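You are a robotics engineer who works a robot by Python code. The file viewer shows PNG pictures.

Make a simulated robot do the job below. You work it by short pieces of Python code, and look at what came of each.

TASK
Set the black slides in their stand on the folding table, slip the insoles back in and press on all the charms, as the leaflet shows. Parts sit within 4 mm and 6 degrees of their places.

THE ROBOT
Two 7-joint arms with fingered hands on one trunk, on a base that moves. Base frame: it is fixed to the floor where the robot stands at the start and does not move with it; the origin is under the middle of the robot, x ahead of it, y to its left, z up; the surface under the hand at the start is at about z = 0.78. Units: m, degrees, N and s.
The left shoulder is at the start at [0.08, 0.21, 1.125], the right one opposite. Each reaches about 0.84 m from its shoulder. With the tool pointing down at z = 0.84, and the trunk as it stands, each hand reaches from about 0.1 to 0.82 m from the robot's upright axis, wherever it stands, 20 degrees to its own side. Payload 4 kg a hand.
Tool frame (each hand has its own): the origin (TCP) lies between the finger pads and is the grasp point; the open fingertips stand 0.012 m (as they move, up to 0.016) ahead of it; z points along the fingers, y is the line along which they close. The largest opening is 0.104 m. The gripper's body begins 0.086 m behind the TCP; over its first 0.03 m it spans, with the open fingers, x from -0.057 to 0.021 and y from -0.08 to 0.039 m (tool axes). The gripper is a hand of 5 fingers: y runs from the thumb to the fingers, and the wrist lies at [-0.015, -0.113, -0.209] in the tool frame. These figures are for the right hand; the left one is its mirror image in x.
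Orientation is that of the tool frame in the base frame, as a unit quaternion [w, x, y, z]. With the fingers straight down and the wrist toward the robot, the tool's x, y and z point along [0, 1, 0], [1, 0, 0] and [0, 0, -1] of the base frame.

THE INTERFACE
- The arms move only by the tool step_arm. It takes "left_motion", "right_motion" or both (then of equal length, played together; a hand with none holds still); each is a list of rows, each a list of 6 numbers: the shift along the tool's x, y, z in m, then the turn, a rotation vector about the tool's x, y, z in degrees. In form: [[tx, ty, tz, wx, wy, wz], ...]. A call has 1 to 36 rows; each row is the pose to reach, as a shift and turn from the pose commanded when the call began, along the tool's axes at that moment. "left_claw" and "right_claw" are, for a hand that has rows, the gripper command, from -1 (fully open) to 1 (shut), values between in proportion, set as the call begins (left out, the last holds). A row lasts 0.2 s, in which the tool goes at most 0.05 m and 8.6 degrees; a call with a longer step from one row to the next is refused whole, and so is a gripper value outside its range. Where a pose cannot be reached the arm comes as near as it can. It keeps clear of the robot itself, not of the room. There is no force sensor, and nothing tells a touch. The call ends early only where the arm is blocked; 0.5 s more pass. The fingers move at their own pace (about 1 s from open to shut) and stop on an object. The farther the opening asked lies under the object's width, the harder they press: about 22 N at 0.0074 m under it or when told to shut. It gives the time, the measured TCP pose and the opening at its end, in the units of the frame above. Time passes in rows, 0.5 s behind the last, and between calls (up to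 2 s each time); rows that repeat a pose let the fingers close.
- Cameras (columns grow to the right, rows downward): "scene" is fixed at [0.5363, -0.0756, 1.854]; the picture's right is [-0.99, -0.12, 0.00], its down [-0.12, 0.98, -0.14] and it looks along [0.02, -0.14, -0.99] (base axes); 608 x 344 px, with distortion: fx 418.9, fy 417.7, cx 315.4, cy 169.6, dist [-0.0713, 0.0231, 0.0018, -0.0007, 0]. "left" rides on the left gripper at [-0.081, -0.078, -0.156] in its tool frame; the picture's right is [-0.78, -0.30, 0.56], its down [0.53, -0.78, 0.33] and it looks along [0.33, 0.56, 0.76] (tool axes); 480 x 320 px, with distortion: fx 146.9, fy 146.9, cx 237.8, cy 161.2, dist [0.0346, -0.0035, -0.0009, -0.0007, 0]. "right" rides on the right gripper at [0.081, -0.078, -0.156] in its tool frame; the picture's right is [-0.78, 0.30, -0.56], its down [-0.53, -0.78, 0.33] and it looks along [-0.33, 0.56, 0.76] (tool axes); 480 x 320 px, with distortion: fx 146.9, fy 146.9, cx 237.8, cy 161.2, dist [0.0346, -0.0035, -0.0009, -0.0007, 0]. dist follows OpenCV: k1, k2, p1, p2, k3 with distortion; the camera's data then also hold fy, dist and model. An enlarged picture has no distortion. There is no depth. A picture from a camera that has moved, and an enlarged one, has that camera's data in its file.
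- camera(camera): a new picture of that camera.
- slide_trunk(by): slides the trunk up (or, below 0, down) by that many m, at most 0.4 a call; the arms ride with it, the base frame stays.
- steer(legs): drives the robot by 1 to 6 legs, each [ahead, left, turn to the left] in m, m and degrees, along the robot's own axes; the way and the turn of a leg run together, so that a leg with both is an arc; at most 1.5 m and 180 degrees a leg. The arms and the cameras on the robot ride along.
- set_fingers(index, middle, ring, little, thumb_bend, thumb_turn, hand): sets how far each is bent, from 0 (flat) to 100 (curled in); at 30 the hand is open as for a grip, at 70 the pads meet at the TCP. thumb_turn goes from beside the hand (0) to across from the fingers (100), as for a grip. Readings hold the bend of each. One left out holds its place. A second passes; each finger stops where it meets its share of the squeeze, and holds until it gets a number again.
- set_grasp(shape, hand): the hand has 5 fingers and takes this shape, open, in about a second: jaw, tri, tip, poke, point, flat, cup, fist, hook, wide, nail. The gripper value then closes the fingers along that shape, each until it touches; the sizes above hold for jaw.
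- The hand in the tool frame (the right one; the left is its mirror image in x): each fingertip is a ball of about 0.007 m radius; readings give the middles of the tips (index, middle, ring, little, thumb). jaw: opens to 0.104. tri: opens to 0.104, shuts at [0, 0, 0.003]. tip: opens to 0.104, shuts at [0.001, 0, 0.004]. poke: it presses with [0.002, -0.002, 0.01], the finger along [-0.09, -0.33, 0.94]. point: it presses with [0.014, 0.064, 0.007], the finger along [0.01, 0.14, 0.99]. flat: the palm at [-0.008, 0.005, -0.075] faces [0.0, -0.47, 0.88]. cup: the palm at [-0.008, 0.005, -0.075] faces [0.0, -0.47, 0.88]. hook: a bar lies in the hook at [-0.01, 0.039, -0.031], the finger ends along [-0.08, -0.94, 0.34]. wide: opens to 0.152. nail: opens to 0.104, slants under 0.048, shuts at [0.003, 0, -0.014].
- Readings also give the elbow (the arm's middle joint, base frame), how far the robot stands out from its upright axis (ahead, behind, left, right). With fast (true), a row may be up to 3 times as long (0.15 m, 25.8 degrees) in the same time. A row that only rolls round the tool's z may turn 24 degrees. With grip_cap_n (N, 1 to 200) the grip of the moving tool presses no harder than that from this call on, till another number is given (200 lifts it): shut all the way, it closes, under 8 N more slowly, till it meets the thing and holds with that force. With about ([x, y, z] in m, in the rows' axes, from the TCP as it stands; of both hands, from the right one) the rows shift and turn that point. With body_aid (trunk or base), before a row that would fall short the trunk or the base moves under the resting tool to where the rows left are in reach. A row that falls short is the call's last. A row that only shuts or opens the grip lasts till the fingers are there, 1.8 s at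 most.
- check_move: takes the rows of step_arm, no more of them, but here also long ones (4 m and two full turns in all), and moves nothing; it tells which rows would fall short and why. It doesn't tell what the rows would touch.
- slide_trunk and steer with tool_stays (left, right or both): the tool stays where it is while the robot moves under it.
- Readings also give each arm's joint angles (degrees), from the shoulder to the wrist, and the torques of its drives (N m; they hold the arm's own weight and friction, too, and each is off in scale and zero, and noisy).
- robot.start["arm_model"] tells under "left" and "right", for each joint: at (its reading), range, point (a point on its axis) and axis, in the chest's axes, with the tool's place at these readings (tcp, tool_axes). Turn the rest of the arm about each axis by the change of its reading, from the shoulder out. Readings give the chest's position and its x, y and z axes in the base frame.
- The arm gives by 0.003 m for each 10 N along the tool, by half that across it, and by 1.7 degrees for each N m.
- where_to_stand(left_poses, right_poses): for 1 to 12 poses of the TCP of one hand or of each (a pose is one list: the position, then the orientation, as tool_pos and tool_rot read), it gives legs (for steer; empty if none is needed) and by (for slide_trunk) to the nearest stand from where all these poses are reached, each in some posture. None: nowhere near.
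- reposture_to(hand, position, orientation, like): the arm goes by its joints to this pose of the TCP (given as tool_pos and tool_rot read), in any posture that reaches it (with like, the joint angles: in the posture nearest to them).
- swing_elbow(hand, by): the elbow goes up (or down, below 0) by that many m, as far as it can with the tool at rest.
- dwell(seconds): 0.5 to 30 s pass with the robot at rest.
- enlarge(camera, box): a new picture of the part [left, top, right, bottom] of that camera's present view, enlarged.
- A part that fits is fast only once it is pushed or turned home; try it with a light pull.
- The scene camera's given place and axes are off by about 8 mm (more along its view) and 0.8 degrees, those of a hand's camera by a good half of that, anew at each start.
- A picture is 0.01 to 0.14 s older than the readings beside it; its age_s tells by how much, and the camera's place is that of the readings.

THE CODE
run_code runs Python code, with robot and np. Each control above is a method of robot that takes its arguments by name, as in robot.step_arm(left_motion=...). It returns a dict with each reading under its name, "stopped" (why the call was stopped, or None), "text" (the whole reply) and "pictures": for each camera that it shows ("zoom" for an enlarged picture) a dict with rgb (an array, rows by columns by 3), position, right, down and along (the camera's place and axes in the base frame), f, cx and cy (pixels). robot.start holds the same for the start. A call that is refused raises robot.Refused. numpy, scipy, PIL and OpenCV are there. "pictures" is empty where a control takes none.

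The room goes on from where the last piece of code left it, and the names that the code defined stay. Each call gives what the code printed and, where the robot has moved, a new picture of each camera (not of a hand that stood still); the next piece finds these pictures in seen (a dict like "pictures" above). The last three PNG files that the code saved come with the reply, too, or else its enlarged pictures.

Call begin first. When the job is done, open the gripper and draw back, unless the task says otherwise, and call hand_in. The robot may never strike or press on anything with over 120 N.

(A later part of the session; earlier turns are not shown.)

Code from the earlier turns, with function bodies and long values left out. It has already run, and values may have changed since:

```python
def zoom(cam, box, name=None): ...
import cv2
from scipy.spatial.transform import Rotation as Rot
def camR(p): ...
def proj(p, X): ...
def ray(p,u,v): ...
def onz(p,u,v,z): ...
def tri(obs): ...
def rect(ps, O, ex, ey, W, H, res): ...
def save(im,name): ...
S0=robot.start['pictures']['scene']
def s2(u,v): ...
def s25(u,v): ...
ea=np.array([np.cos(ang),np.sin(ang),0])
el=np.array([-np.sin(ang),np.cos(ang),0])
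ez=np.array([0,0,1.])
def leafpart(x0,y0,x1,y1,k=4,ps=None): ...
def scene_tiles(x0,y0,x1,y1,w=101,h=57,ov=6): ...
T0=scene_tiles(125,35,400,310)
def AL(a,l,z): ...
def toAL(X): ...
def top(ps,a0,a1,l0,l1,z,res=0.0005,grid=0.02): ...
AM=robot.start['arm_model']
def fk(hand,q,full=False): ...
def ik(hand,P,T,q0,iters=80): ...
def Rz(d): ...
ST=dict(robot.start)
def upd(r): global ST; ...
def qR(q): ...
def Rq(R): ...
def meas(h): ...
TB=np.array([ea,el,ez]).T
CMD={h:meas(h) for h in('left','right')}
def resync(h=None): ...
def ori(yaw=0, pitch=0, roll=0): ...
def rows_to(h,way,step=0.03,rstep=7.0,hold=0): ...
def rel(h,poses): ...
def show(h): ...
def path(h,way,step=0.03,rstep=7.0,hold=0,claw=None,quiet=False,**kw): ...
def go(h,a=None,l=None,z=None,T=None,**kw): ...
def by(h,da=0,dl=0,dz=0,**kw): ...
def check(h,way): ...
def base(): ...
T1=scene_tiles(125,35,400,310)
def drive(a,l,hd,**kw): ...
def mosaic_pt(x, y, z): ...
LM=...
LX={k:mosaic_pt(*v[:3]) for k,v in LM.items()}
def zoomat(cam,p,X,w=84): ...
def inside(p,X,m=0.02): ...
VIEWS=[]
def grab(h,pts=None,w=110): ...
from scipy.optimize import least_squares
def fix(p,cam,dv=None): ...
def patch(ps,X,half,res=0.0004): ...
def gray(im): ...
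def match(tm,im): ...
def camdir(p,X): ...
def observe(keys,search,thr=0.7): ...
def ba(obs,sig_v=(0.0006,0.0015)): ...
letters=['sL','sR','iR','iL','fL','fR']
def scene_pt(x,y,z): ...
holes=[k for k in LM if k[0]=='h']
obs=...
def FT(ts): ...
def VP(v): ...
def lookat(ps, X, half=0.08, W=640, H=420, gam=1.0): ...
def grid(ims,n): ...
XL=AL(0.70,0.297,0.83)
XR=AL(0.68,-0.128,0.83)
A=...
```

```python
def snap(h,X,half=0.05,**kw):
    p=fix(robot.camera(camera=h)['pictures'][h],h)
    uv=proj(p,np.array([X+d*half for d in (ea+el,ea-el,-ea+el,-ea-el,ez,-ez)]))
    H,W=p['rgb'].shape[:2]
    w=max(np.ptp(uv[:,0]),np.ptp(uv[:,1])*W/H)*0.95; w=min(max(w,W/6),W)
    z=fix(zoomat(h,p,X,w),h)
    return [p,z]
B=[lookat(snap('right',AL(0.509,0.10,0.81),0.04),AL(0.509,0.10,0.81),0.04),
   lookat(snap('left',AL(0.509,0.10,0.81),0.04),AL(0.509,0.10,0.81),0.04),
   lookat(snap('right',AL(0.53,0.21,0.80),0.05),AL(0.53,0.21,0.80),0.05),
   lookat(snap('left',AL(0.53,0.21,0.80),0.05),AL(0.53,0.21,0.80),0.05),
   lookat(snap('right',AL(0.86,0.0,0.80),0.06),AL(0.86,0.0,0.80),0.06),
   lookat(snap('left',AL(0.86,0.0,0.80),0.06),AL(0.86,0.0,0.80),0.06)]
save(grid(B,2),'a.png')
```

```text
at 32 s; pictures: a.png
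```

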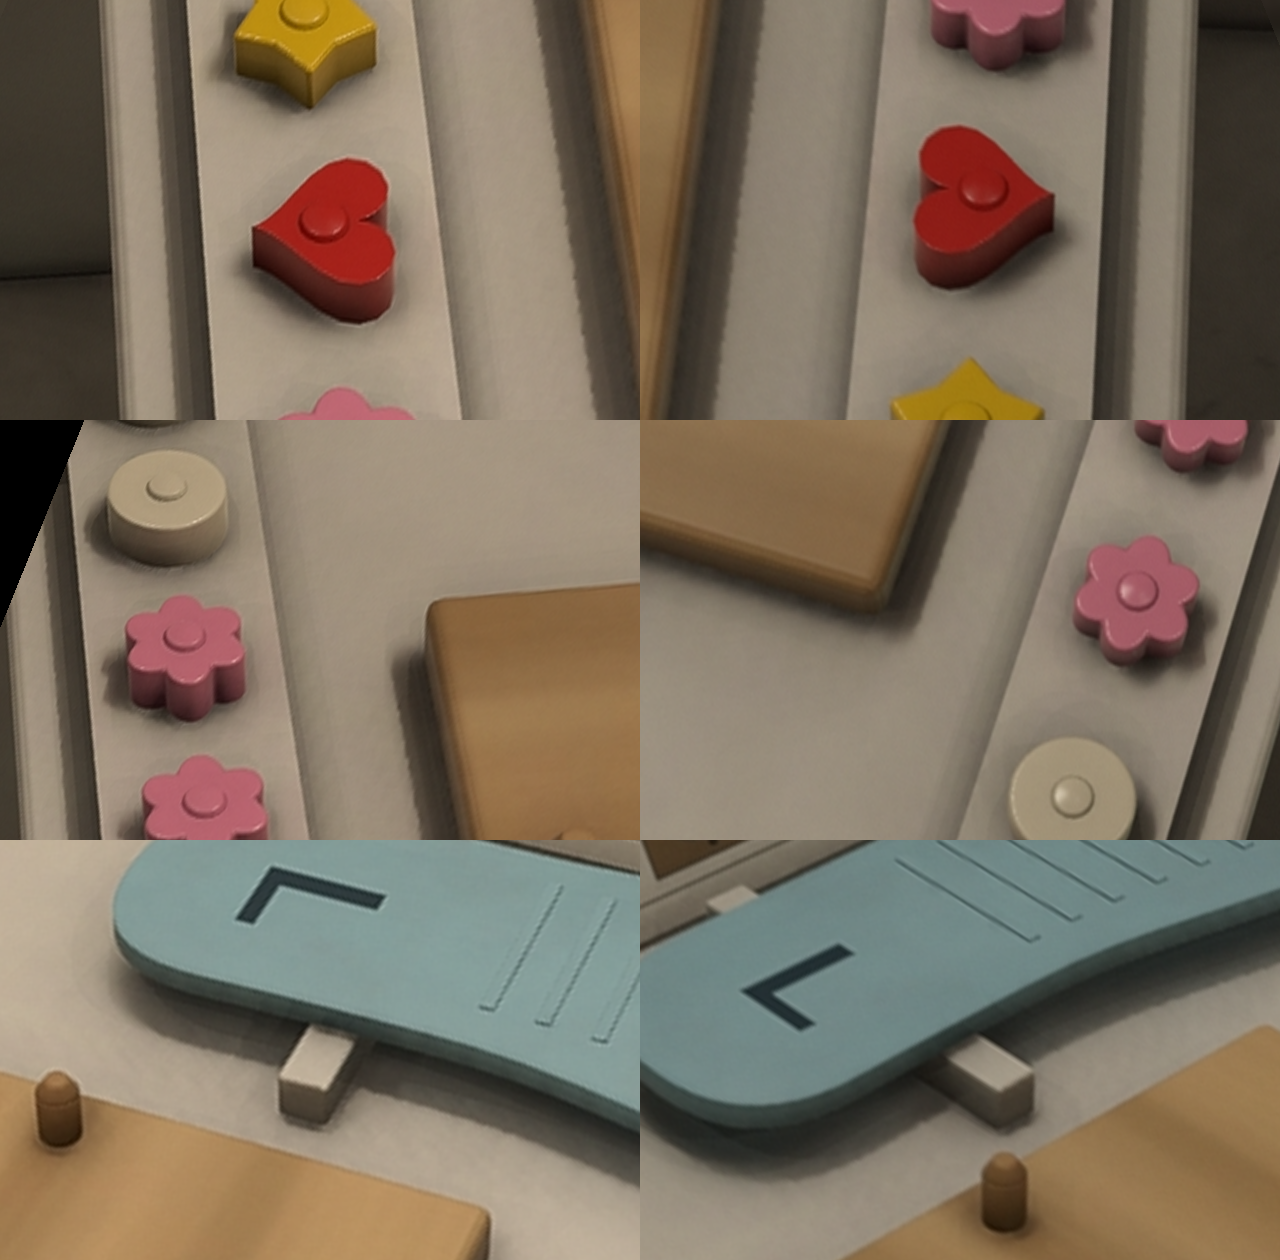

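```python
def gt(G,n,pts,W=640,H=420):
    o=[]
    for x,y in pts:
        i=int(y//H)*n+int(x//W); o.append((G[i],x%W,y%H))
    X,e=tri(o); return np.round(toAL(X)*1000,1),np.round(np.array(e)*1000,2)
print('heart tip top',gt(B,2,[(252,228),(1055,194)]))
print('heart tip bot',gt(B,2,[(253,267),(1053,232)]))
print('heart dome',gt(B,2,[(324,222),(983,188)]))
print('flower dome',gt(B,2,[(183,636),(1137,591)]))
print('rail top L',gt(B,2,[(279,1077),(1003,1092)]))
print('rail top R',gt(B,2,[(326,1088),(1034,1074)]))
print('rail bot L',gt(B,2,[(279,1111),(1003,1127)]))
print('peg top',gt(B,2,[(58,1074),(1004,1155)]))
print('peg base',gt(B,2,[(60,1132),(1004,1219)]))
```

```text
heart tip top (array([498.8,  97.2, 810.8]), array([1.53, 1.53]))
heart tip bot (array([498.8,  97.3, 802.2]), array([1.5, 1.5]))
heart dome (array([507.8,  97.2, 811.2]), array([1.49, 1.49]))
flower dome (array([506.6, 199.2, 811.4]), array([1.44, 1.44]))
rail top L (array([846. ,   2.9, 801.4]), array([1.89, 1.89]))
rail top R (array([847.3,  -5.9, 800.7]), array([1.95, 1.95]))
rail bot L (array([845.9,   2.9, 793.2]), array([1.71, 1.71]))
peg top (array([814.4,  31.3, 819.1]), array([1.68, 1.68]))
peg base (array([813.9,  31.6, 805.6]), array([1.61, 1.61]))
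at 32 s; pictures: none, as the robot has not moved
```

```python
TS0=FT(T0)
TMPL={k:patch(TS0,LX[k],LM[k][3]) for k in LX if k not in('hL1','hR1')}
FIXED={k:LX[k].copy() for k in TMPL}
def refine(h,keys,search=0.005,verbose=True,w=100):
    p=robot.camera(camera=h)['pictures'][h]; pf=fix(p,h); ob=[]; zs=[]
    for k in keys:
        X=FIXED[k]
        if not inside(pf,X,0.01): continue
        if not any(inside(z,X,LM[k][3]+0.003) for z in zs): zs.append(fix(zoomat(h,pf,X,w),h))
        d,sc=match(gray(TMPL[k]),gray(patch([pf]+zs,X,LM[k][3]+search)))
        if d is not None and sc>0.85:
            ob.append((X,camdir(pf,X-el*d[0]*0.0004-ea*d[1]*0.0004)))
            if verbose: print(k,'seen off by a,l',np.round([-d[1]*0.4,-d[0]*0.4],2),round(sc,2))
    def f(x):
        q=fix(p,h,x); r=[np.cross(camR(q)@(X-q['position']),d)/0.00015 for X,d in ob]
        return np.concatenate(r+[x/np.array([0.0007]*3+[0.0015]*3)])
    dv=least_squares(f,np.zeros(6),x_scale=0.001).x
    if verbose: print('dv',toAL(dv[:3])*1000,np.degrees(TB.T@dv[3:]))
    return dv
for h in('right','left'):
    dv=refine(h,letters); show(h)
print(VIEWS[7]['p']['position'],robot.camera(camera='right')['pictures']['right']['position'])
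print(VIEWS[13]['p']['position'],robot.camera(camera='left')['pictures']['left']['position'])
```

```text
sL seen off by a,l [1.32 1.08] 0.99
sR seen off by a,l [1.31 1.15] 0.99
iR seen off by a,l [1.68 1.23] 0.98
iL seen off by a,l [1.67 1.21] 0.99
fL seen off by a,l [1.61 1.06] 0.97
fR seen off by a,l [1.23 0.91] 0.97
dv [-0.8733 -1.0854 -0.049 ] [0.01   0.0501 0.0223]
right AL [ 602.1049 -180.4803  999.4   ] err [ 2.1 -0.5 -0.6] rot err [ 0.07 -0.14  0.15] open 0.104 q [70.0, 45.3, -60.9, 109.0, 58.1, -87.7, -13.8]
sL seen off by a,l [-1.87  0.29] 0.99
sR seen off by a,l [-1.79  0.72] 0.99
iL seen off by a,l [-3.07  1.35] 0.97
fL seen off by a,l [-2.61  0.08] 0.96
fR seen off by a,l [-1.56  0.73] 0.99
dv [0.8111 0.0705 0.5449] [ 0.0132 -0.1342 -0.0295]
left AL [599.4598 359.7736 999.6   ] err [-0.5 -0.2 -0.4] rot err [-0.25 -0.07  0.22] open 0.1037 q [-28.9, 90.8, 99.6, 108.8, -52.9, -94.3, -111.4]
[ 0.3905 -0.3326  1.1548] [ 0.3932 -0.332   1.1544]
[0.5826 0.1066 1.1554] [0.5826 0.1066 1.1554]
at 32 s; pictures: 214_zoom.png, 215_zoom.png, 216_zoom.png
```

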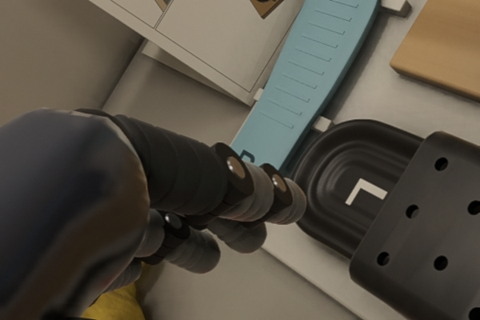

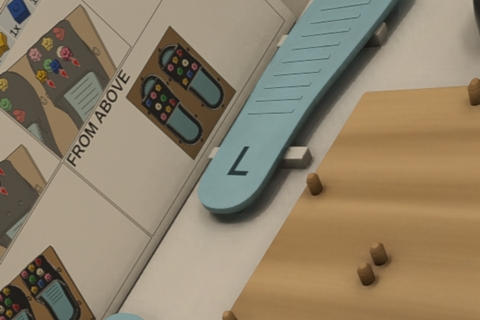

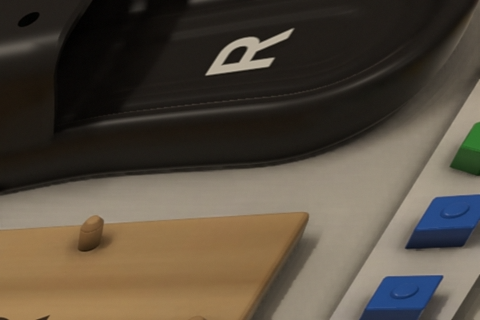

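```python
def chest(): 
    R=np.array(ST['chest axes']).T; return np.array(ST['chest position']),R
def ik_all(h,P,T,cp=None,cR=None,n=12,seed=0):
    c0,R0_=chest(); cp=c0 if cp is None else cp; cR=R0_ if cR is None else cR
    rg=np.array(AM[h]['range']); rs=np.random.RandomState(seed); out=[]
    for i in range(n):
        q0=ST[h+'_joint angles'] if i==0 else rg[:,0]+(rg[:,1]-rg[:,0])*(0.15+0.7*rs.rand(7))
        q,err,mg,pts=ik(h,cR.T@(P-cp),cR.T@T,q0,60)
        if err<0.002 and not any(np.abs(q-o[0]).max()<20 for o in out): out.append((q,mg,toAL(cp+cR@pts[3])))
    return out
for nm,P,T in [('L pick',AL(0.695,0.298,0.848),ori(90)),('L pick hi',AL(0.695,0.298,0.93),ori(90)),('L put',AL(0.703,0.146,0.86),ori(-90))]:
    print(nm)
    for q,mg,e in ik_all('left',P,T): print('  ',np.round(q),round(mg),e)
print(check('left',[(AL(0.695,0.298,0.97),ori(0)),(AL(0.695,0.298,0.95),ori(90)),(AL(0.695,0.298,0.848),ori(90)),(AL(0.695,0.298,0.93),ori(90)),(AL(0.70,0.2,0.93),ori(0)),(AL(0.703,0.146,0.93),ori(-90)),(AL(0.703,0.146,0.86),ori(-90))]))
print(check('right',[(AL(0.678,-0.129,0.95),ori(90)),(AL(0.678,-0.129,0.848),ori(90)),(AL(0.678,-0.129,0.90),ori(90)),(AL(0.703,0.015,0.90),ori(90)),(AL(0.703,0.015,0.86),ori(90))]))
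```

```text
L pick
   [-41.  78. 115.  56.  44.  59. -85.] 32 [0.4314 0.0901 1.1973]
   [   7.   46.  -45.   56.   -3. -108.  113.] 7 [0.4229 0.3381 1.0309]
   [-26.  41.  24.  56. -53. -97.  92.] 18 [0.3838 0.2109 1.0133]
   [  13.   79. -118.   56. -109.   89.  -39.] 26 [0.5069 0.3819 1.2036]
   [ -13.   40.   -2.   56.  -35. -103.   98.] 12 [0.3936 0.2608 1.0071]
   [-35.  45.  44.  56. -67. -91.  88.] 24 [0.3809 0.1716 1.0298]
L pick hi
   [ -47.   73.   88.   65. -110.  -75.   79.] 40 [0.401  0.0748 1.161 ]
   [-45.  86. 109.  65.  46.  64. -93.] 38 [0.4192 0.0724 1.2379]
   [  19.   73.  -88.   65.   47. -111.  132.] 4 [0.4855 0.4126 1.1618]
   [ -33.   49.   37.   65.  -66. -101.   80.] 14 [0.3957 0.169  1.0428]
   [  15.   91. -118.   65. -101.   94.  -39.] 21 [0.5064 0.3945 1.2662]
L put
   [ -30.   71.   97.   49.  -46.  -88. -117.] 27 [0.4576 0.1375 1.1573]
   [  19.   80. -117.   49.  -38.   51.   97.] 30 [0.4974 0.4107 1.2065]
   [ 21.  72. -99.  49. -60.  57. 103.] 47 [0.4813 0.4208 1.1605]
   [  9.  48. -33.  49.  60. -83. -77.] 32 [0.4308 0.3435 1.0394]
   [-18.  48.  32.  49.  14. -95. -93.] 20 [0.4211 0.2227 1.039 ]
every row is in reach
left fingertips at the last pose, as now bent (base frame): [[0.675, -0.198, 0.856], [0.691, -0.205, 0.855], [0.706, -0.213, 0.859], [0.721, -0.216, 0.878], [0.727, -0.093, 0.857]]
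every row is in reach
right fingertips at the last pose, as now bent (base frame): [[0.668, -0.213, 0.856], [0.684, -0.218, 0.855], [0.7, -0.225, 0.859], [0.713, -0.233, 0.878], [0.627, -0.322, 0.857]]
at 32 s; pictures: scene
```

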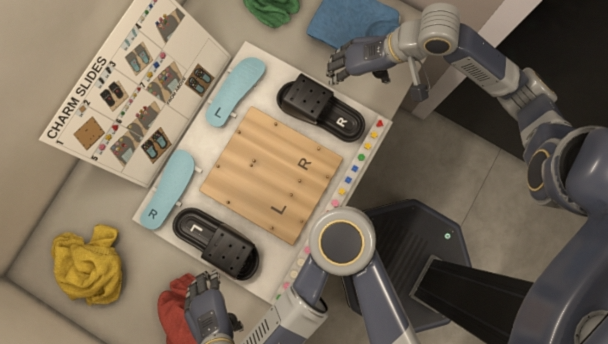

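```python
pegs0={'Ltoe':(491,290),'Rtoe':(699,288),'Lof':(360,436),'Lif':(583,436),'Rif':(610,436),'Rof':(832,431),'Lor':(364,693),'Lir':(557,691),'Rir':(641,690),'Ror':(834,689),'Lheel':(469,805),'Rheel':(730,802)}
PEG={}; ims=[]
for k,(x,y) in pegs0.items():
    X=AL(0.96-y*0.0005,0.38-x*0.0005,0.806); o=TS0[0]['position']; X=o+(X-o)*(0.8115-o[2])/(X[2]-o[2])
    im=patch(TS0,X,0.01,0.0001).copy(); cv2.circle(im,(100,100),36,(0,255,0),1); cv2.drawMarker(im,(100,100),(0,255,0),0,8); ims.append(im); PEG[k]=toAL(X); print(k,PEG[k]*1000)
save(grid(ims,6),'a.png')
a=top(TS0,0.52,0.80,-0.2,-0.06,0.811,res=0.0003,grid=0.01); b=top(TS0,0.57,0.85,0.23,0.37,0.811,res=0.0003,grid=0.01)
save(np.hstack([(255*(x/255.)**0.6).astype(np.uint8) for x in (a,b)]),'b.png')
```

```text
Ltoe [813.4721 134.5606 811.5   ]
Rtoe [814.4669  31.0995 811.5   ]
Lof [740.8504 199.7212 811.5   ]
Lif [740.8504  88.799  811.5   ]
Rif [740.8504  75.3689 811.5   ]
Rof [743.3374 -35.0559 811.5   ]
Lor [613.0162 197.7316 811.5   ]
Lir [614.011  101.7316 811.5   ]
Rir [614.5084  59.9492 811.5   ]
Ror [615.0058 -36.0508 811.5   ]
Lheel [557.3064 145.5036 811.5   ]
Rheel [558.7986  15.6798 811.5   ]
at 32 s; pictures: a.png, b.png
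```

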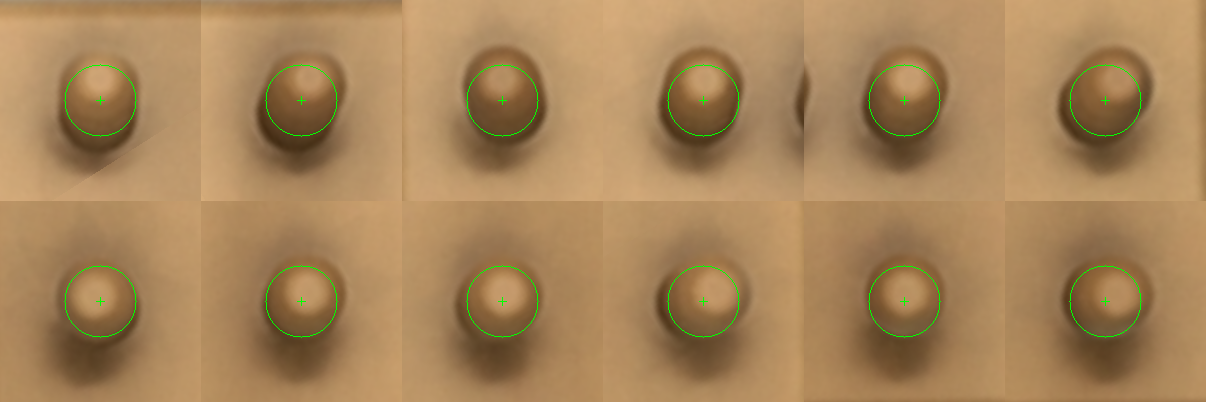

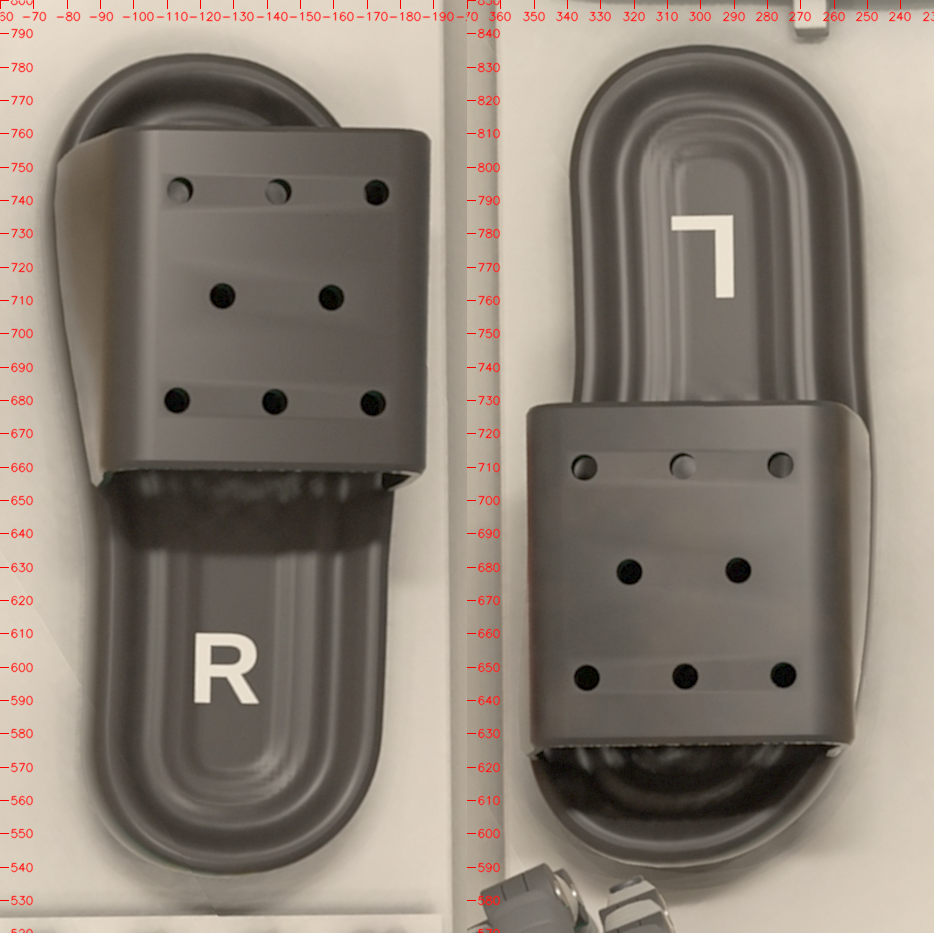

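```python
def claw(h,c,n=4,**kw):
    r=upd(robot.step_arm(**{h+'_motion':[[0,0,0,0,0,0]]*n,h+'_claw':float(c)},**kw)); return r
def tips(h): return np.array(ST[h+'_fingertips'])
go('right',0.678,-0.129,0.95,ori(89))
HS={}; ims=[]
for sh in ('nail','tip','tri','jaw'):
    upd(robot.set_grasp(shape=sh,hand='right'))
    for c in (-1,-0.7,-0.2,0.2,0.45,0.65):
        claw('right',c,n=2); HS[sh,c]=tips('right')
        print(sh,c,ST['right_opening'],ST['right_bend'],np.round(tips('right')*1000,1).tolist())
    P,T=meas('right'); v=lookat(snap('right',P,0.06),P,0.06,gam=0.6); ims.append(v)
save(grid(ims,2),'a.png')
claw('right',-1)
```

```text
right AL [ 677.5904 -129.884   949.6   ] err [-0.4 -0.9 -0.4] rot err [ 0.02 -0.11  0.01] open 0.104 q [41.5, 60.7, -58.9, 62.9, 85.8, -92.1, -76.0]
nail -1 0.1041 [30.0, 93.0, 95.0, 96.0, 30.0, 97.0] [[1.0, 57.9, 2.0], [-7.3, -2.8, -48.0], [-24.6, -6.7, -54.8], [-35.5, -9.5, -61.5], [0.4, -60.1, 2.6]]
nail -0.7 0.0854 [36.0, 93.0, 95.0, 96.0, 37.0, 98.0] [[-0.7, 51.6, 4.0], [-7.3, -2.8, -48.0], [-24.6, -6.7, -54.8], [-35.5, -9.5, -61.5], [0.4, -51.7, 2.7]]
nail -0.2 0.0636 [54.0, 94.0, 96.0, 97.0, 43.0, 100.0] [[0.3, 30.7, -2.1], [-9.9, -3.1, -48.9], [-25.2, -6.7, -57.2], [-36.4, -8.2, -63.0], [0.2, -32.5, -2.0]]
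nail 0.2 0.0425 [63.0, 93.0, 95.0, 96.0, 41.0, 100.0] [[1.1, 27.5, -12.5], [-9.6, -3.8, -47.7], [-25.4, -6.6, -54.5], [-36.1, -7.9, -62.1], [0.7, -29.0, -14.9]]
nail 0.45 0.0289 [71.0, 93.0, 95.0, 96.0, 50.0, 100.0] [[2.6, 20.9, -13.7], [-9.6, -3.8, -47.7], [-25.2, -6.9, -56.8], [-36.1, -7.9, -62.1], [1.7, -22.2, -14.8]]
nail 0.65 0.018 [73.0, 93.0, 95.0, 96.0, 50.0, 100.0] [[2.7, 15.2, -13.7], [-9.6, -3.8, -47.7], [-25.1, -7.1, -54.9], [-36.1, -7.9, -62.1], [1.9, -17.5, -15.7]]
tip -1 0.0971 [31.0, 93.0, 95.0, 96.0, 30.0, 97.0] [[-0.5, 58.8, 1.5], [-9.6, -3.8, -47.7], [-25.1, -7.1, -54.9], [-36.1, -7.9, -62.1], [0.8, -60.1, 2.5]]
tip -0.7 0.0867 [36.0, 93.0, 95.0, 96.0, 37.0, 98.0] [[0.1, 50.6, 4.0], [-9.6, -3.8, -47.7], [-25.1, -7.1, -54.9], [-36.1, -7.9, -62.1], [0.2, -52.7, 2.7]]
tip -0.2 0.0638 [45.0, 93.0, 95.0, 96.0, 46.0, 100.0] [[0.0, 38.5, 4.0], [-9.6, -3.8, -47.7], [-25.1, -7.1, -54.9], [-36.1, -7.9, -62.1], [-0.2, -39.3, 3.1]]
tip 0.2 0.0421 [54.0, 93.0, 95.0, 96.0, 54.0, 100.0] [[-0.5, 28.2, 3.8], [-9.6, -3.8, -47.7], [-24.4, -7.1, -55.4], [-36.1, -7.9, -62.1], [-0.6, -28.9, 3.3]]
tip 0.45 0.023 [60.0, 93.0, 95.0, 97.0, 61.0, 100.0] [[-0.7, 19.0, 4.4], [-9.5, -4.2, -48.6], [-24.4, -7.1, -55.4], [-36.1, -7.9, -62.1], [0.5, -19.6, 2.7]]
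tip 0.65 0.0151 [62.0, 93.0, 95.0, 96.0, 64.0, 100.0] [[-0.1, 15.9, 4.0], [-7.9, -4.3, -47.3], [-24.9, -7.3, -54.6], [-36.6, -8.8, -61.5], [-0.2, -16.7, 2.7]]
tri -1 0.0985 [30.0, 30.0, 95.0, 96.0, 34.0, 97.0] [[8.7, 58.5, 2.1], [-8.1, 58.4, 4.6], [-24.9, -7.3, -54.6], [-36.6, -8.8, -61.5], [0.6, -59.1, 1.7]]
tri -0.7 0.0901 [36.0, 36.0, 95.0, 96.0, 37.0, 98.0] [[8.7, 46.7, 5.5], [-7.8, 50.7, 4.2], [-24.9, -7.3, -54.6], [-36.6, -8.8, -61.5], [0.7, -52.0, 3.0]]
tri -0.2 0.0625 [46.0, 46.0, 95.0, 96.0, 46.0, 100.0] [[7.7, 37.7, 4.2], [-7.8, 37.7, 4.1], [-24.9, -7.3, -54.6], [-36.2, -8.4, -61.1], [-0.5, -38.8, 3.0]]
tri 0.2 0.0407 [54.0, 54.0, 95.0, 96.0, 53.0, 100.0] [[7.2, 28.4, 4.1], [-8.2, 27.8, 3.9], [-24.9, -7.3, -54.6], [-36.2, -8.4, -61.1], [-0.7, -27.9, 3.4]]
tri 0.45 0.028 [59.0, 59.0, 95.0, 96.0, 60.0, 100.0] [[8.6, 20.9, 4.3], [-7.9, 21.1, 4.0], [-24.9, -7.3, -54.6], [-36.2, -8.4, -61.1], [-0.2, -22.4, 3.0]]
tri 0.65 0.0159 [64.0, 65.0, 96.0, 97.0, 64.0, 100.0] [[8.0, 14.5, 3.7], [-7.8, 14.4, 3.5], [-24.9, -6.3, -55.5], [-36.0, -7.9, -63.0], [0.0, -13.5, 1.0]]
jaw -1 0.1039 [30.0, 30.0, 30.0, 32.0, 30.0, 97.0] [[5.8, 59.6, 2.3], [-10.5, 59.1, 3.8], [-28.3, 58.8, 0.0], [-42.8, 54.7, -18.0], [0.0, -59.9, 1.8]]
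jaw -0.7 0.0865 [37.0, 37.0, 36.0, 36.0, 37.0, 98.0] [[6.6, 49.7, 4.3], [-12.0, 50.2, 3.3], [-27.3, 52.4, 0.1], [-42.7, 52.3, -15.7], [-0.4, -48.4, 3.4]]
jaw -0.2 0.0616 [46.0, 46.0, 46.0, 46.0, 46.0, 99.0] [[6.5, 37.8, 3.7], [-11.0, 37.8, 4.0], [-26.9, 38.6, 0.2], [-41.7, 41.1, -11.4], [0.8, -39.3, 3.1]]
jaw 0.2 0.0415 [54.0, 54.0, 54.0, 54.0, 54.0, 100.0] [[5.8, 26.6, 4.0], [-10.3, 27.8, 4.3], [-27.8, 29.0, 0.1], [-42.5, 31.7, -12.0], [-0.1, -28.4, 3.1]]
jaw 0.45 0.0274 [59.0, 59.0, 59.0, 59.0, 59.0, 100.0] [[5.9, 21.2, 3.2], [-11.7, 22.4, 4.0], [-26.7, 21.2, -0.3], [-41.9, 24.1, -11.7], [0.7, -20.5, 3.2]]
jaw 0.65 0.0191 [65.0, 64.0, 63.0, 63.0, 63.0, 100.0] [[6.7, 14.1, 2.9], [-11.3, 15.6, 3.2], [-27.1, 17.4, 0.1], [-42.3, 18.5, -12.0], [0.1, -14.3, 2.5]]
at 70 s; pictures: scene, right, a.png
```

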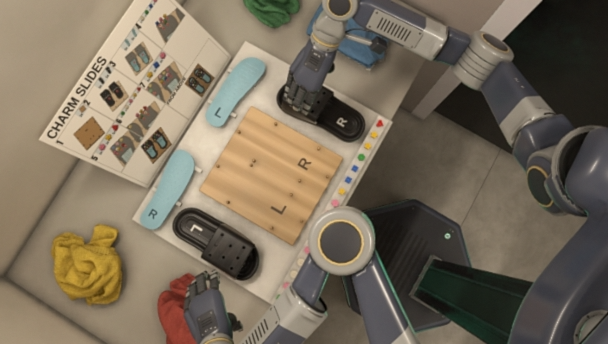

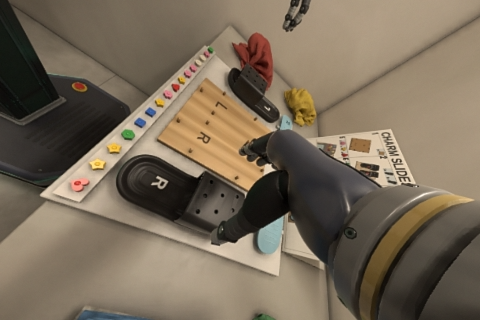

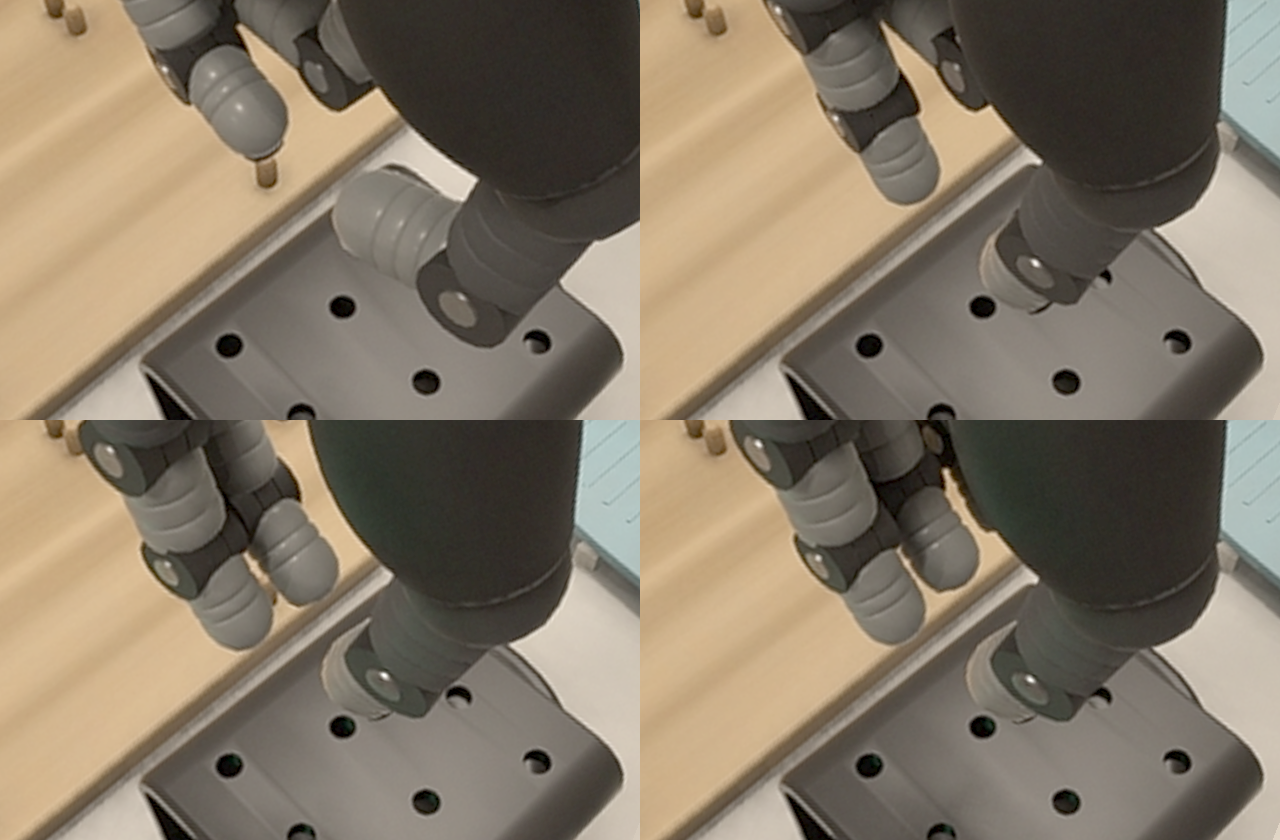

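```python
show('right')
go('right',0.678,-0.1285,0.885,ori(89.05))
go('right',z=0.8475,step=0.012)
P,T=meas('right'); v1=lookat(snap('right',P,0.09),P,0.09,gam=0.6)
v2=lookat(snap('left',P,0.09),P,0.09,gam=0.6)
v3=lookat(snap('scene',P,0.1),P,0.12,gam=0.6)
save(grid([v1,v2,v3],2),'a.png')
```

```text
right AL [ 677.7738 -129.8043  949.4   ] err [-0.2 -0.8 -0.6] rot err [ 0.02 -0.11 -0.1 ] open 0.0977 q [41.6, 60.7, -58.9, 62.9, 85.7, -92.0, -75.9]
right AL [ 679.8512 -130.3186  884.8   ] err [ 1.9 -1.8 -0.2] rot err [ 0.02 -0.11 -0.04] open 0.0977 q [40.8, 56.0, -61.8, 57.2, 83.6, -86.3, -82.9]
right AL [ 678.6071 -128.4605  846.1   ] err [ 0.6  0.  -1.4] rot err [ 0.02 -0.11 -0.15] open 0.0977 q [39.4, 53.2, -61.9, 52.7, 82.1, -83.3, -87.3]
at 75 s; pictures: scene, right, a.png
```

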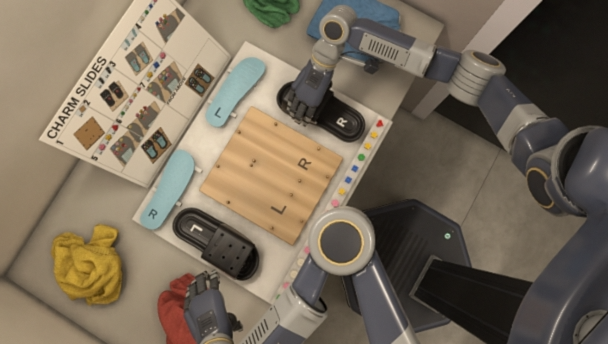

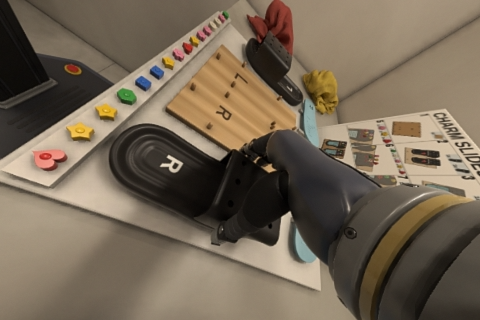

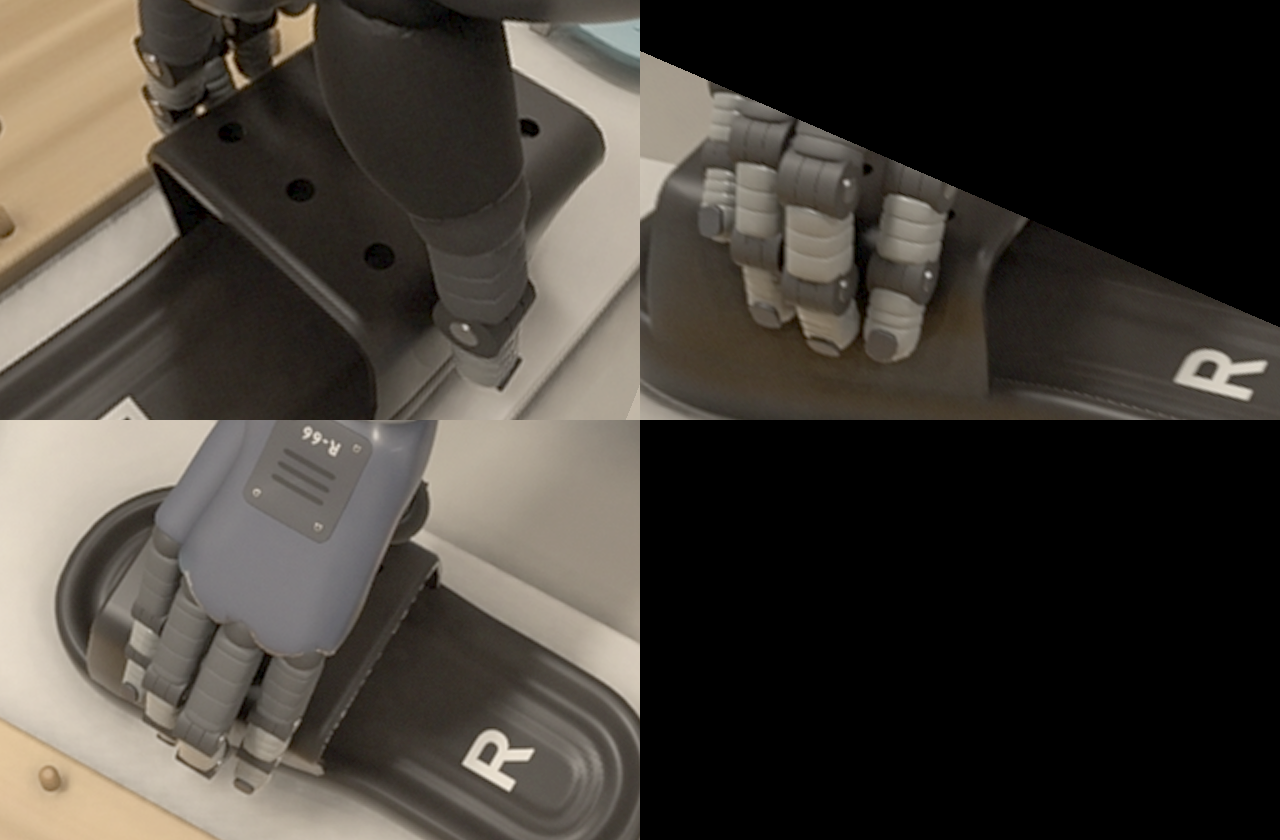

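```python
HOLES=np.array([[0.06,0.0281,0],[0.06,0,0],[0.06,-0.0281,0],[0.03,0.0156,0],[0.03,-0.0156,0],[0,0.0281,0],[0,0,0],[0,-0.0281,0]])
OBJ={'R':(AL(0.67176,-0.12878,0.8615),TB@Rz(-0.95)),'L':(AL(0.70085,0.29777,0.8616),TB@Rz(180.6))}
def opatch(ps,X,R,half,res=0.0003):
    n=int(round(half/res)); return rect(ps,X+(R[:,0]+R[:,1])*n*res,-R[:,1],-R[:,0],2*n+1,2*n+1,res)
MODEL={}
hole_t=gray(opatch(TS0,LX['hR6'],OBJ['R'][1],0.0065))
for s_ in 'RL':
    O,R=OBJ[s_]; MODEL[s_]=[(h_,hole_t,0.0065) for h_ in HOLES]+[(R.T@(LX['f'+s_]-O),gray(opatch(TS0,LX['f'+s_],R,0.016)),0.016)]
def fitobj(name,pose,views,search=0.006,thr=0.8,iters=2,prior=(0.004,0.03),verbose=True):
    O0,R0_=pose; O,R=pose
    for it in range(iters):
        ob=[]
        for vi,ps in enumerate(views):
            for mi,(x,tm,half) in enumerate(MODEL[name]):
                X=O+R@x
                if not any(inside(p,X,half*0.7) for p in ps[1:]): continue
                d,sc=match(tm,gray(opatch(ps,X,R,half+(search if it==0 else 0.003))))
                if d is not None and sc>thr: ob.append((x,ps[0],camdir(ps[0],X-R[:,1]*d[0]*0.0003-R[:,0]*d[1]*0.0003),vi,mi))
        if not ob: print('no matches'); return pose
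        def f(y):
            Rr=Rot.from_rotvec(y[3:]).as_matrix()@R0_
            return np.concatenate([np.cross(camR(p)@(O0+y[:3]+Rr@x-p['position']),d)/0.0003 for x,p,d,_,_ in ob]+[y[:3]/prior[0],y[3:]/prior[1]])
        s=least_squares(f,np.zeros(6),x_scale=0.001,loss='soft_l1'); y=s.x
        O=O0+y[:3]; R=Rot.from_rotvec(y[3:]).as_matrix()@R0_
    if verbose: print(name,'at',np.round(toAL(O)*1000,1),'yaw,pitch,roll',np.round(Rot.from_matrix(TB.T@R).as_euler('ZYX',degrees=True),2),'obs',[(o[3],o[4]) for o in ob],'res mm',np.round(np.linalg.norm(s.fun[:-6].reshape(-1,3),axis=1).max()*0.3,2))
    return O,R
def views_of(cam,pts,dv=None,w=100):
    p=fix(robot.camera(camera=cam)['pictures'][cam],cam,dv); zs=[]
    for X in pts:
        if inside(p,X,0.008) and not any(inside(z,X,0.02) for z in zs): zs.append(fix(zoomat(cam,p,X,w),cam,dv))
    return [p]+zs
def mpts(name,pose): return [pose[0]+pose[1]@m[0] for m in MODEL[name]]
def held(h,name):   # pose predicted from the grip
    P,T=CMD[h]; o,r=GRIP[h]; return P+T@o,T@r
GRIP={}
def setgrip(h,pose): P,T=CMD[h]; GRIP[h]=(T.T@(pose[0]-P),T.T@pose[1])
claw('right',1,n=5,grip_cap_n=15); print(ST['right_opening'],ST['right_bend']); show('right')
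setgrip('right',OBJ['R'])
by('right',dz=0.012,step=0.006)
pp=held('right','R'); vs=[views_of('right',mpts('R',pp)),views_of('scene',mpts('R',pp))]
pR=fitobj('R',pp,vs)
P,T=meas('right'); save(grid([lookat(snap('right',P,0.13),P,0.13,gam=0.6),lookat(snap('left',P,0.13),P-ez*0.03,0.13,gam=0.6)],2),'a.png')
```

```text
0.0886 [35.0, 34.0, 34.0, 40.0, 41.0, 98.0]
right AL [ 679.1056 -130.8609  847.4   ] err [ 1.1 -2.4 -0.1] rot err [-0.11 -0.02 -0.04] open 0.0886 q [39.4, 53.3, -62.0, 52.8, 82.0, -83.3, -87.2]
right AL [ 678.8743 -129.3258  858.1   ] err [ 0.9 -0.8 -1.4] rot err [ 0.02 -0.11 -0.04] open 0.0886 q [39.9, 53.8, -61.5, 54.5, 82.1, -84.4, -85.8]
R at [ 672.3 -127.6  873. ] yaw,pitch,roll [-0.96  0.49  0.9 ] obs [(0, 5), (0, 6), (0, 7), (0, 8), (1, 8)] res mm 0.64
at 79 s; pictures: scene, right, a.png
```

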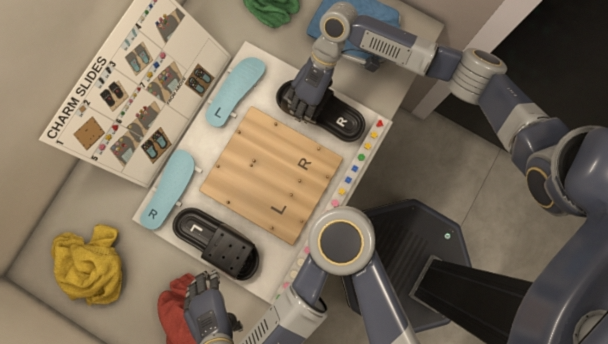

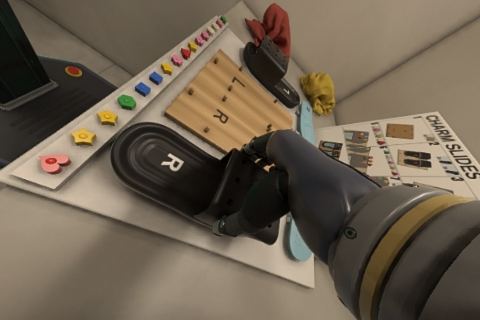

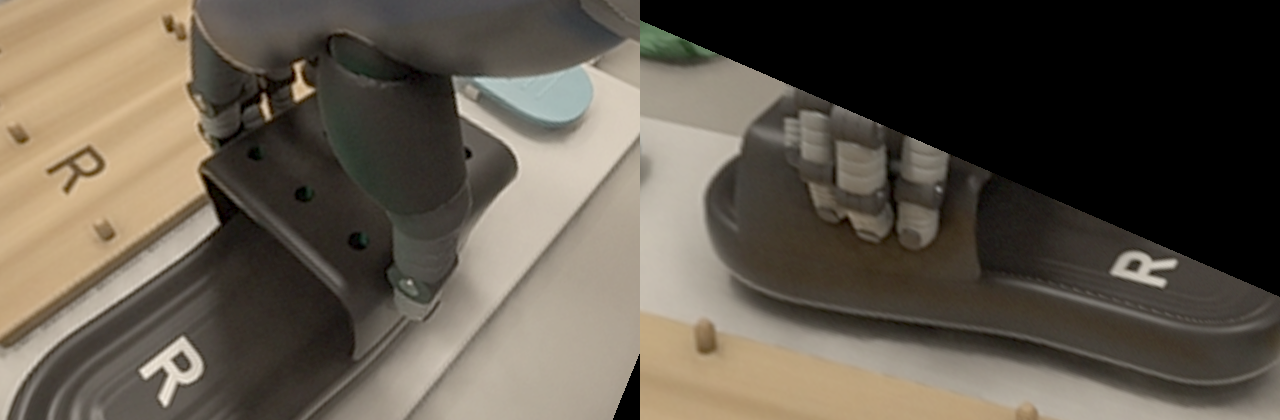

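```python
setgrip('right',pR)
ZS=0.8058+0.0678
TGT={'R':(AL(0.6982,0.0171,ZS),TB@Rz(0.57)),'L':(AL(0.6970,0.1469,ZS),TB@Rz(0.57))}
def tool_for(h,pose,off=(0,0,0)):
    o,r=GRIP[h]; T=pose[1]@r.T; return pose[0]+AL(*off)-T@o,T
by('right',dz=0.035,step=0.015)
path('right',[tool_for('right',TGT['R'],(0,0,0.035))],step=0.02)
path('right',[tool_for('right',TGT['R'],(0,0,0.017))],step=0.01,hold=1)
dv=refine('right',['sL','fL','iR'])
pp=held('right','R'); vs=[views_of('right',mpts('R',pp),dv),views_of('scene',mpts('R',pp))]
pR=fitobj('R',pp,vs)
Xc=AL(0.686,0.015,0.82)
save(grid([lookat(snap('right',AL(0.6,0.015,0.82),0.08),AL(0.6,0.015,0.82),0.1,gam=0.6),lookat(snap('left',Xc,0.15),Xc,0.15,gam=0.6)],2),'a.png')
save(top(views_of('scene',[AL(a,l,0.82) for a in (0.56,0.62,0.68,0.74,0.81) for l in (-0.035,0.015,0.065)]),0.53,0.84,-0.07,0.11,0.82,res=0.0004,grid=0.01),'b.png')
```

```text
right AL [ 677.9174 -129.6328  892.9   ] err [-0.1 -1.1 -1.6] rot err [ 0.02 -0.11 -0.15] open 0.0893 q [41.2, 56.3, -61.4, 58.5, 83.7, -87.1, -81.8]
right AL [705.1109  15.2251 895.    ] err [ 1.1 -0.9 -0.1] rot err [ 0.32 -0.09 -0.04] open 0.0905 q [21.6, 58.3, -60.6, 54.6, 81.6, -77.7, -70.3]
right AL [705.7169  14.8343 877.    ] err [ 1.7 -1.3 -0.1] rot err [-0.18  0.04  0.07] open 0.0908 q [21.3, 57.6, -62.3, 52.7, 82.1, -75.8, -71.9]
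sL seen off by a,l [0.64 1.34] 0.99
fL seen off by a,l [1.15 2.26] 0.96
dv [-0.476  -0.5074 -0.3917] [-0.0625  0.0398 -0.0083]
R at [698.1  15.9 888.5] yaw,pitch,roll [ 0.85 -0.43 -0.2 ] obs [(0, 8), (1, 8)] res mm 0.04
at 84 s; pictures: scene, right, a.png, b.png
```

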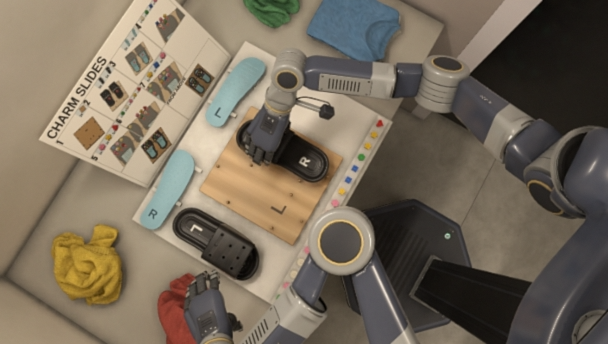

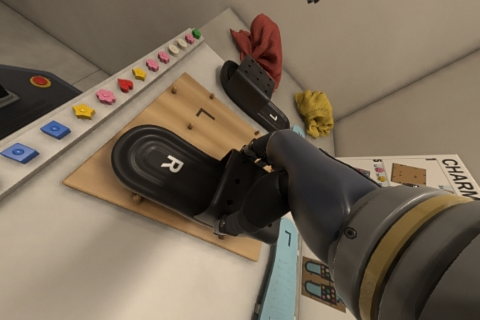

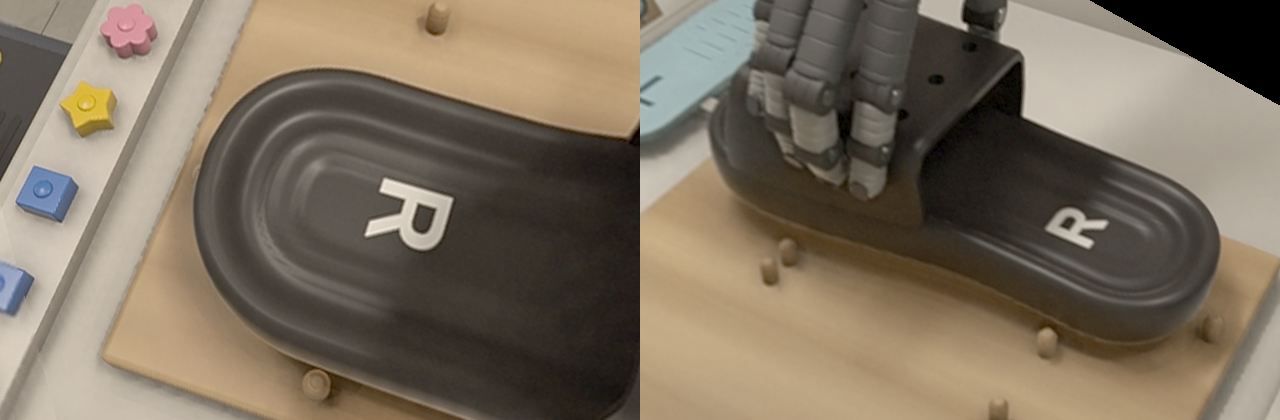

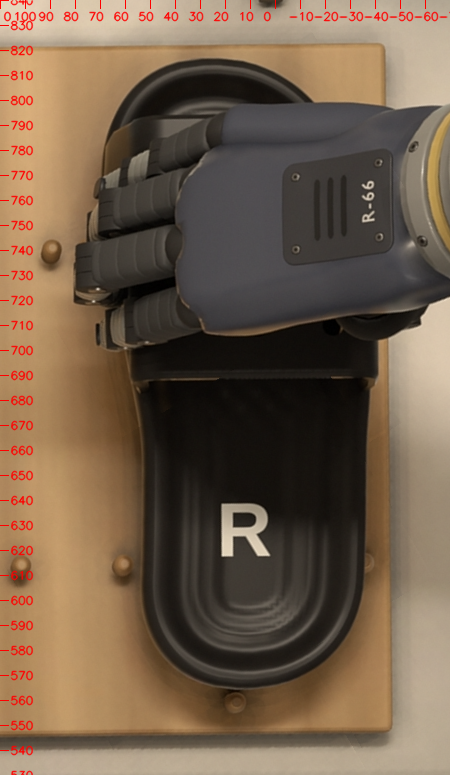

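```python
by('right',dl=0.001,dz=-0.007,step=0.004)
by('right',dz=-0.0085,step=0.003,hold=1)
dv=refine('right',['sL','fL'],verbose=False)
pp=TGT['R']; vs=[views_of('right',mpts('R',pp),dv),views_of('scene',mpts('R',pp))]
pR=fitobj('R',pp,vs,thr=0.7)
Xc=AL(0.686,0.015,0.82)
save(grid([lookat(snap('right',AL(0.6,0.015,0.82),0.08),AL(0.6,0.015,0.82),0.1,gam=0.6),lookat(snap('left',Xc,0.15),Xc,0.15,gam=0.6)],2),'a.png')
```

```text
right AL [705.1069  15.9866 869.5   ] err [ 1.1 -1.1 -0.6] rot err [-0.18  0.04  0.07] open 0.0908 q [20.7, 57.1, -62.1, 51.6, 81.9, -75.1, -72.8]
right AL [703.8748  15.56   862.6   ] err [-0.1 -1.6  1. ] rot err [-0.07  0.06  0.07] open 0.0905 q [20.4, 56.6, -62.0, 50.7, 81.8, -74.6, -73.7]
R at [698.1  16.9 875.2] yaw,pitch,roll [ 0.61  0.36 -0.03] obs [(0, 8), (1, 8)] res mm 0.03
at 85 s; pictures: scene, right, a.png
```

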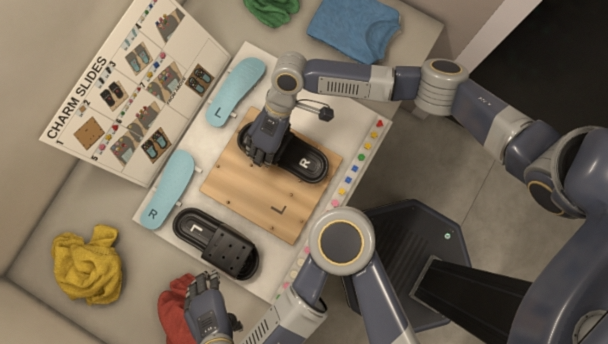

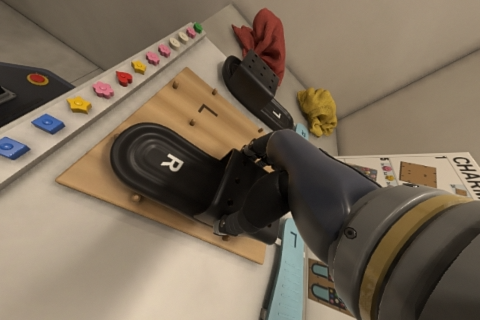

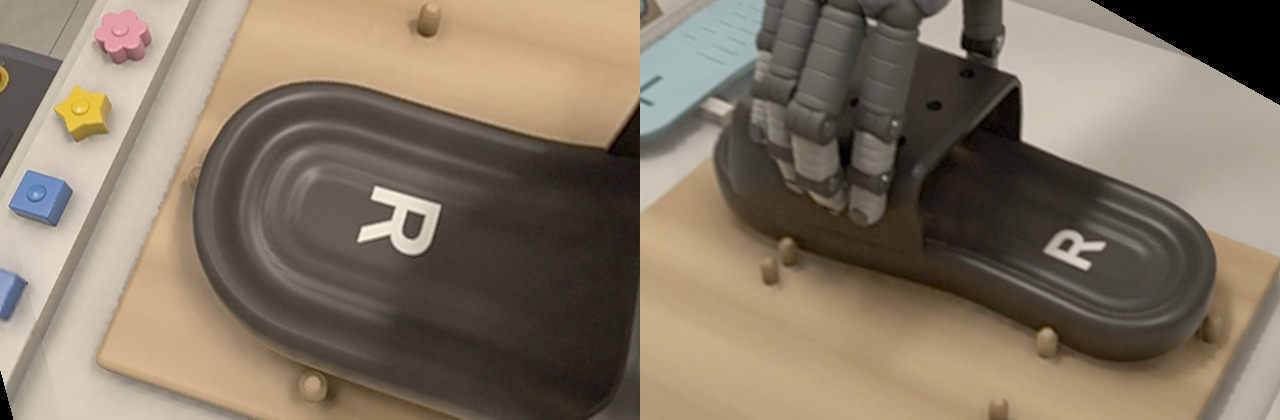

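```python
by('right',dz=-0.0025,step=0.002,hold=1)
claw('right',-1,n=3); print(ST['right_opening'])
by('right',dz=0.03,step=0.01); by('right',dz=0.05)
go('right',0.6,-0.15,0.98,ori(45))
dv=refine('right',['sL','fL','iR','iL'],verbose=False)
pp=TGT['R']; vs=[views_of('right',mpts('R',pp),dv),views_of('scene',mpts('R',pp))]
pR=fitobj('R',pp,vs,thr=0.8)
save(top(views_of('scene',[AL(a,l,0.82) for a in (0.56,0.62,0.68,0.74,0.81) for l in (-0.035,0.015,0.065)]),0.53,0.84,-0.07,0.11,0.82,res=0.0004,grid=0.01),'b.png')
```

```text
right AL [705.1228  15.4484 861.5   ] err [ 1.1 -1.7  2.4] rot err [ 0.29  0.02 -0.04] open 0.0905 q [20.4, 56.5, -61.8, 50.4, 82.0, -74.5, -74.2]
0.0965
right AL [706.1755  15.0337 888.6   ] err [ 2.2 -2.1 -0.5] rot err [-0.04 -0.05 -0.04] open 0.0965 q [21.3, 58.2, -61.1, 53.9, 81.5, -77.3, -70.6]
right AL [704.6523  15.0257 939.5   ] err [ 0.7 -2.1  0.4] rot err [-0.04 -0.05 -0.04] open 0.0965 q [22.4, 62.2, -60.3, 58.5, 83.0, -81.3, -65.4]
right AL [ 600.9718 -152.2943  979.7   ] err [ 1.  -2.3 -0.3] rot err [-0.02 -0.11  0.1 ] open 0.0965 q [67.6, 45.5, -63.7, 104.6, 64.7, -85.9, -26.7]
R at [697.9  16.4 875.5] yaw,pitch,roll [ 0.31 -0.12 -0.06] obs [(0, 0), (0, 1), (0, 2), (0, 3), (0, 4), (0, 5), (0, 6), (0, 7), (0, 8), (1, 0), (1, 1), (1, 2), (1, 3), (1, 4), (1, 5), (1, 6), (1, 7), (1, 8)] res mm 0.2
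at 96 s; pictures: scene, right, b.png
```

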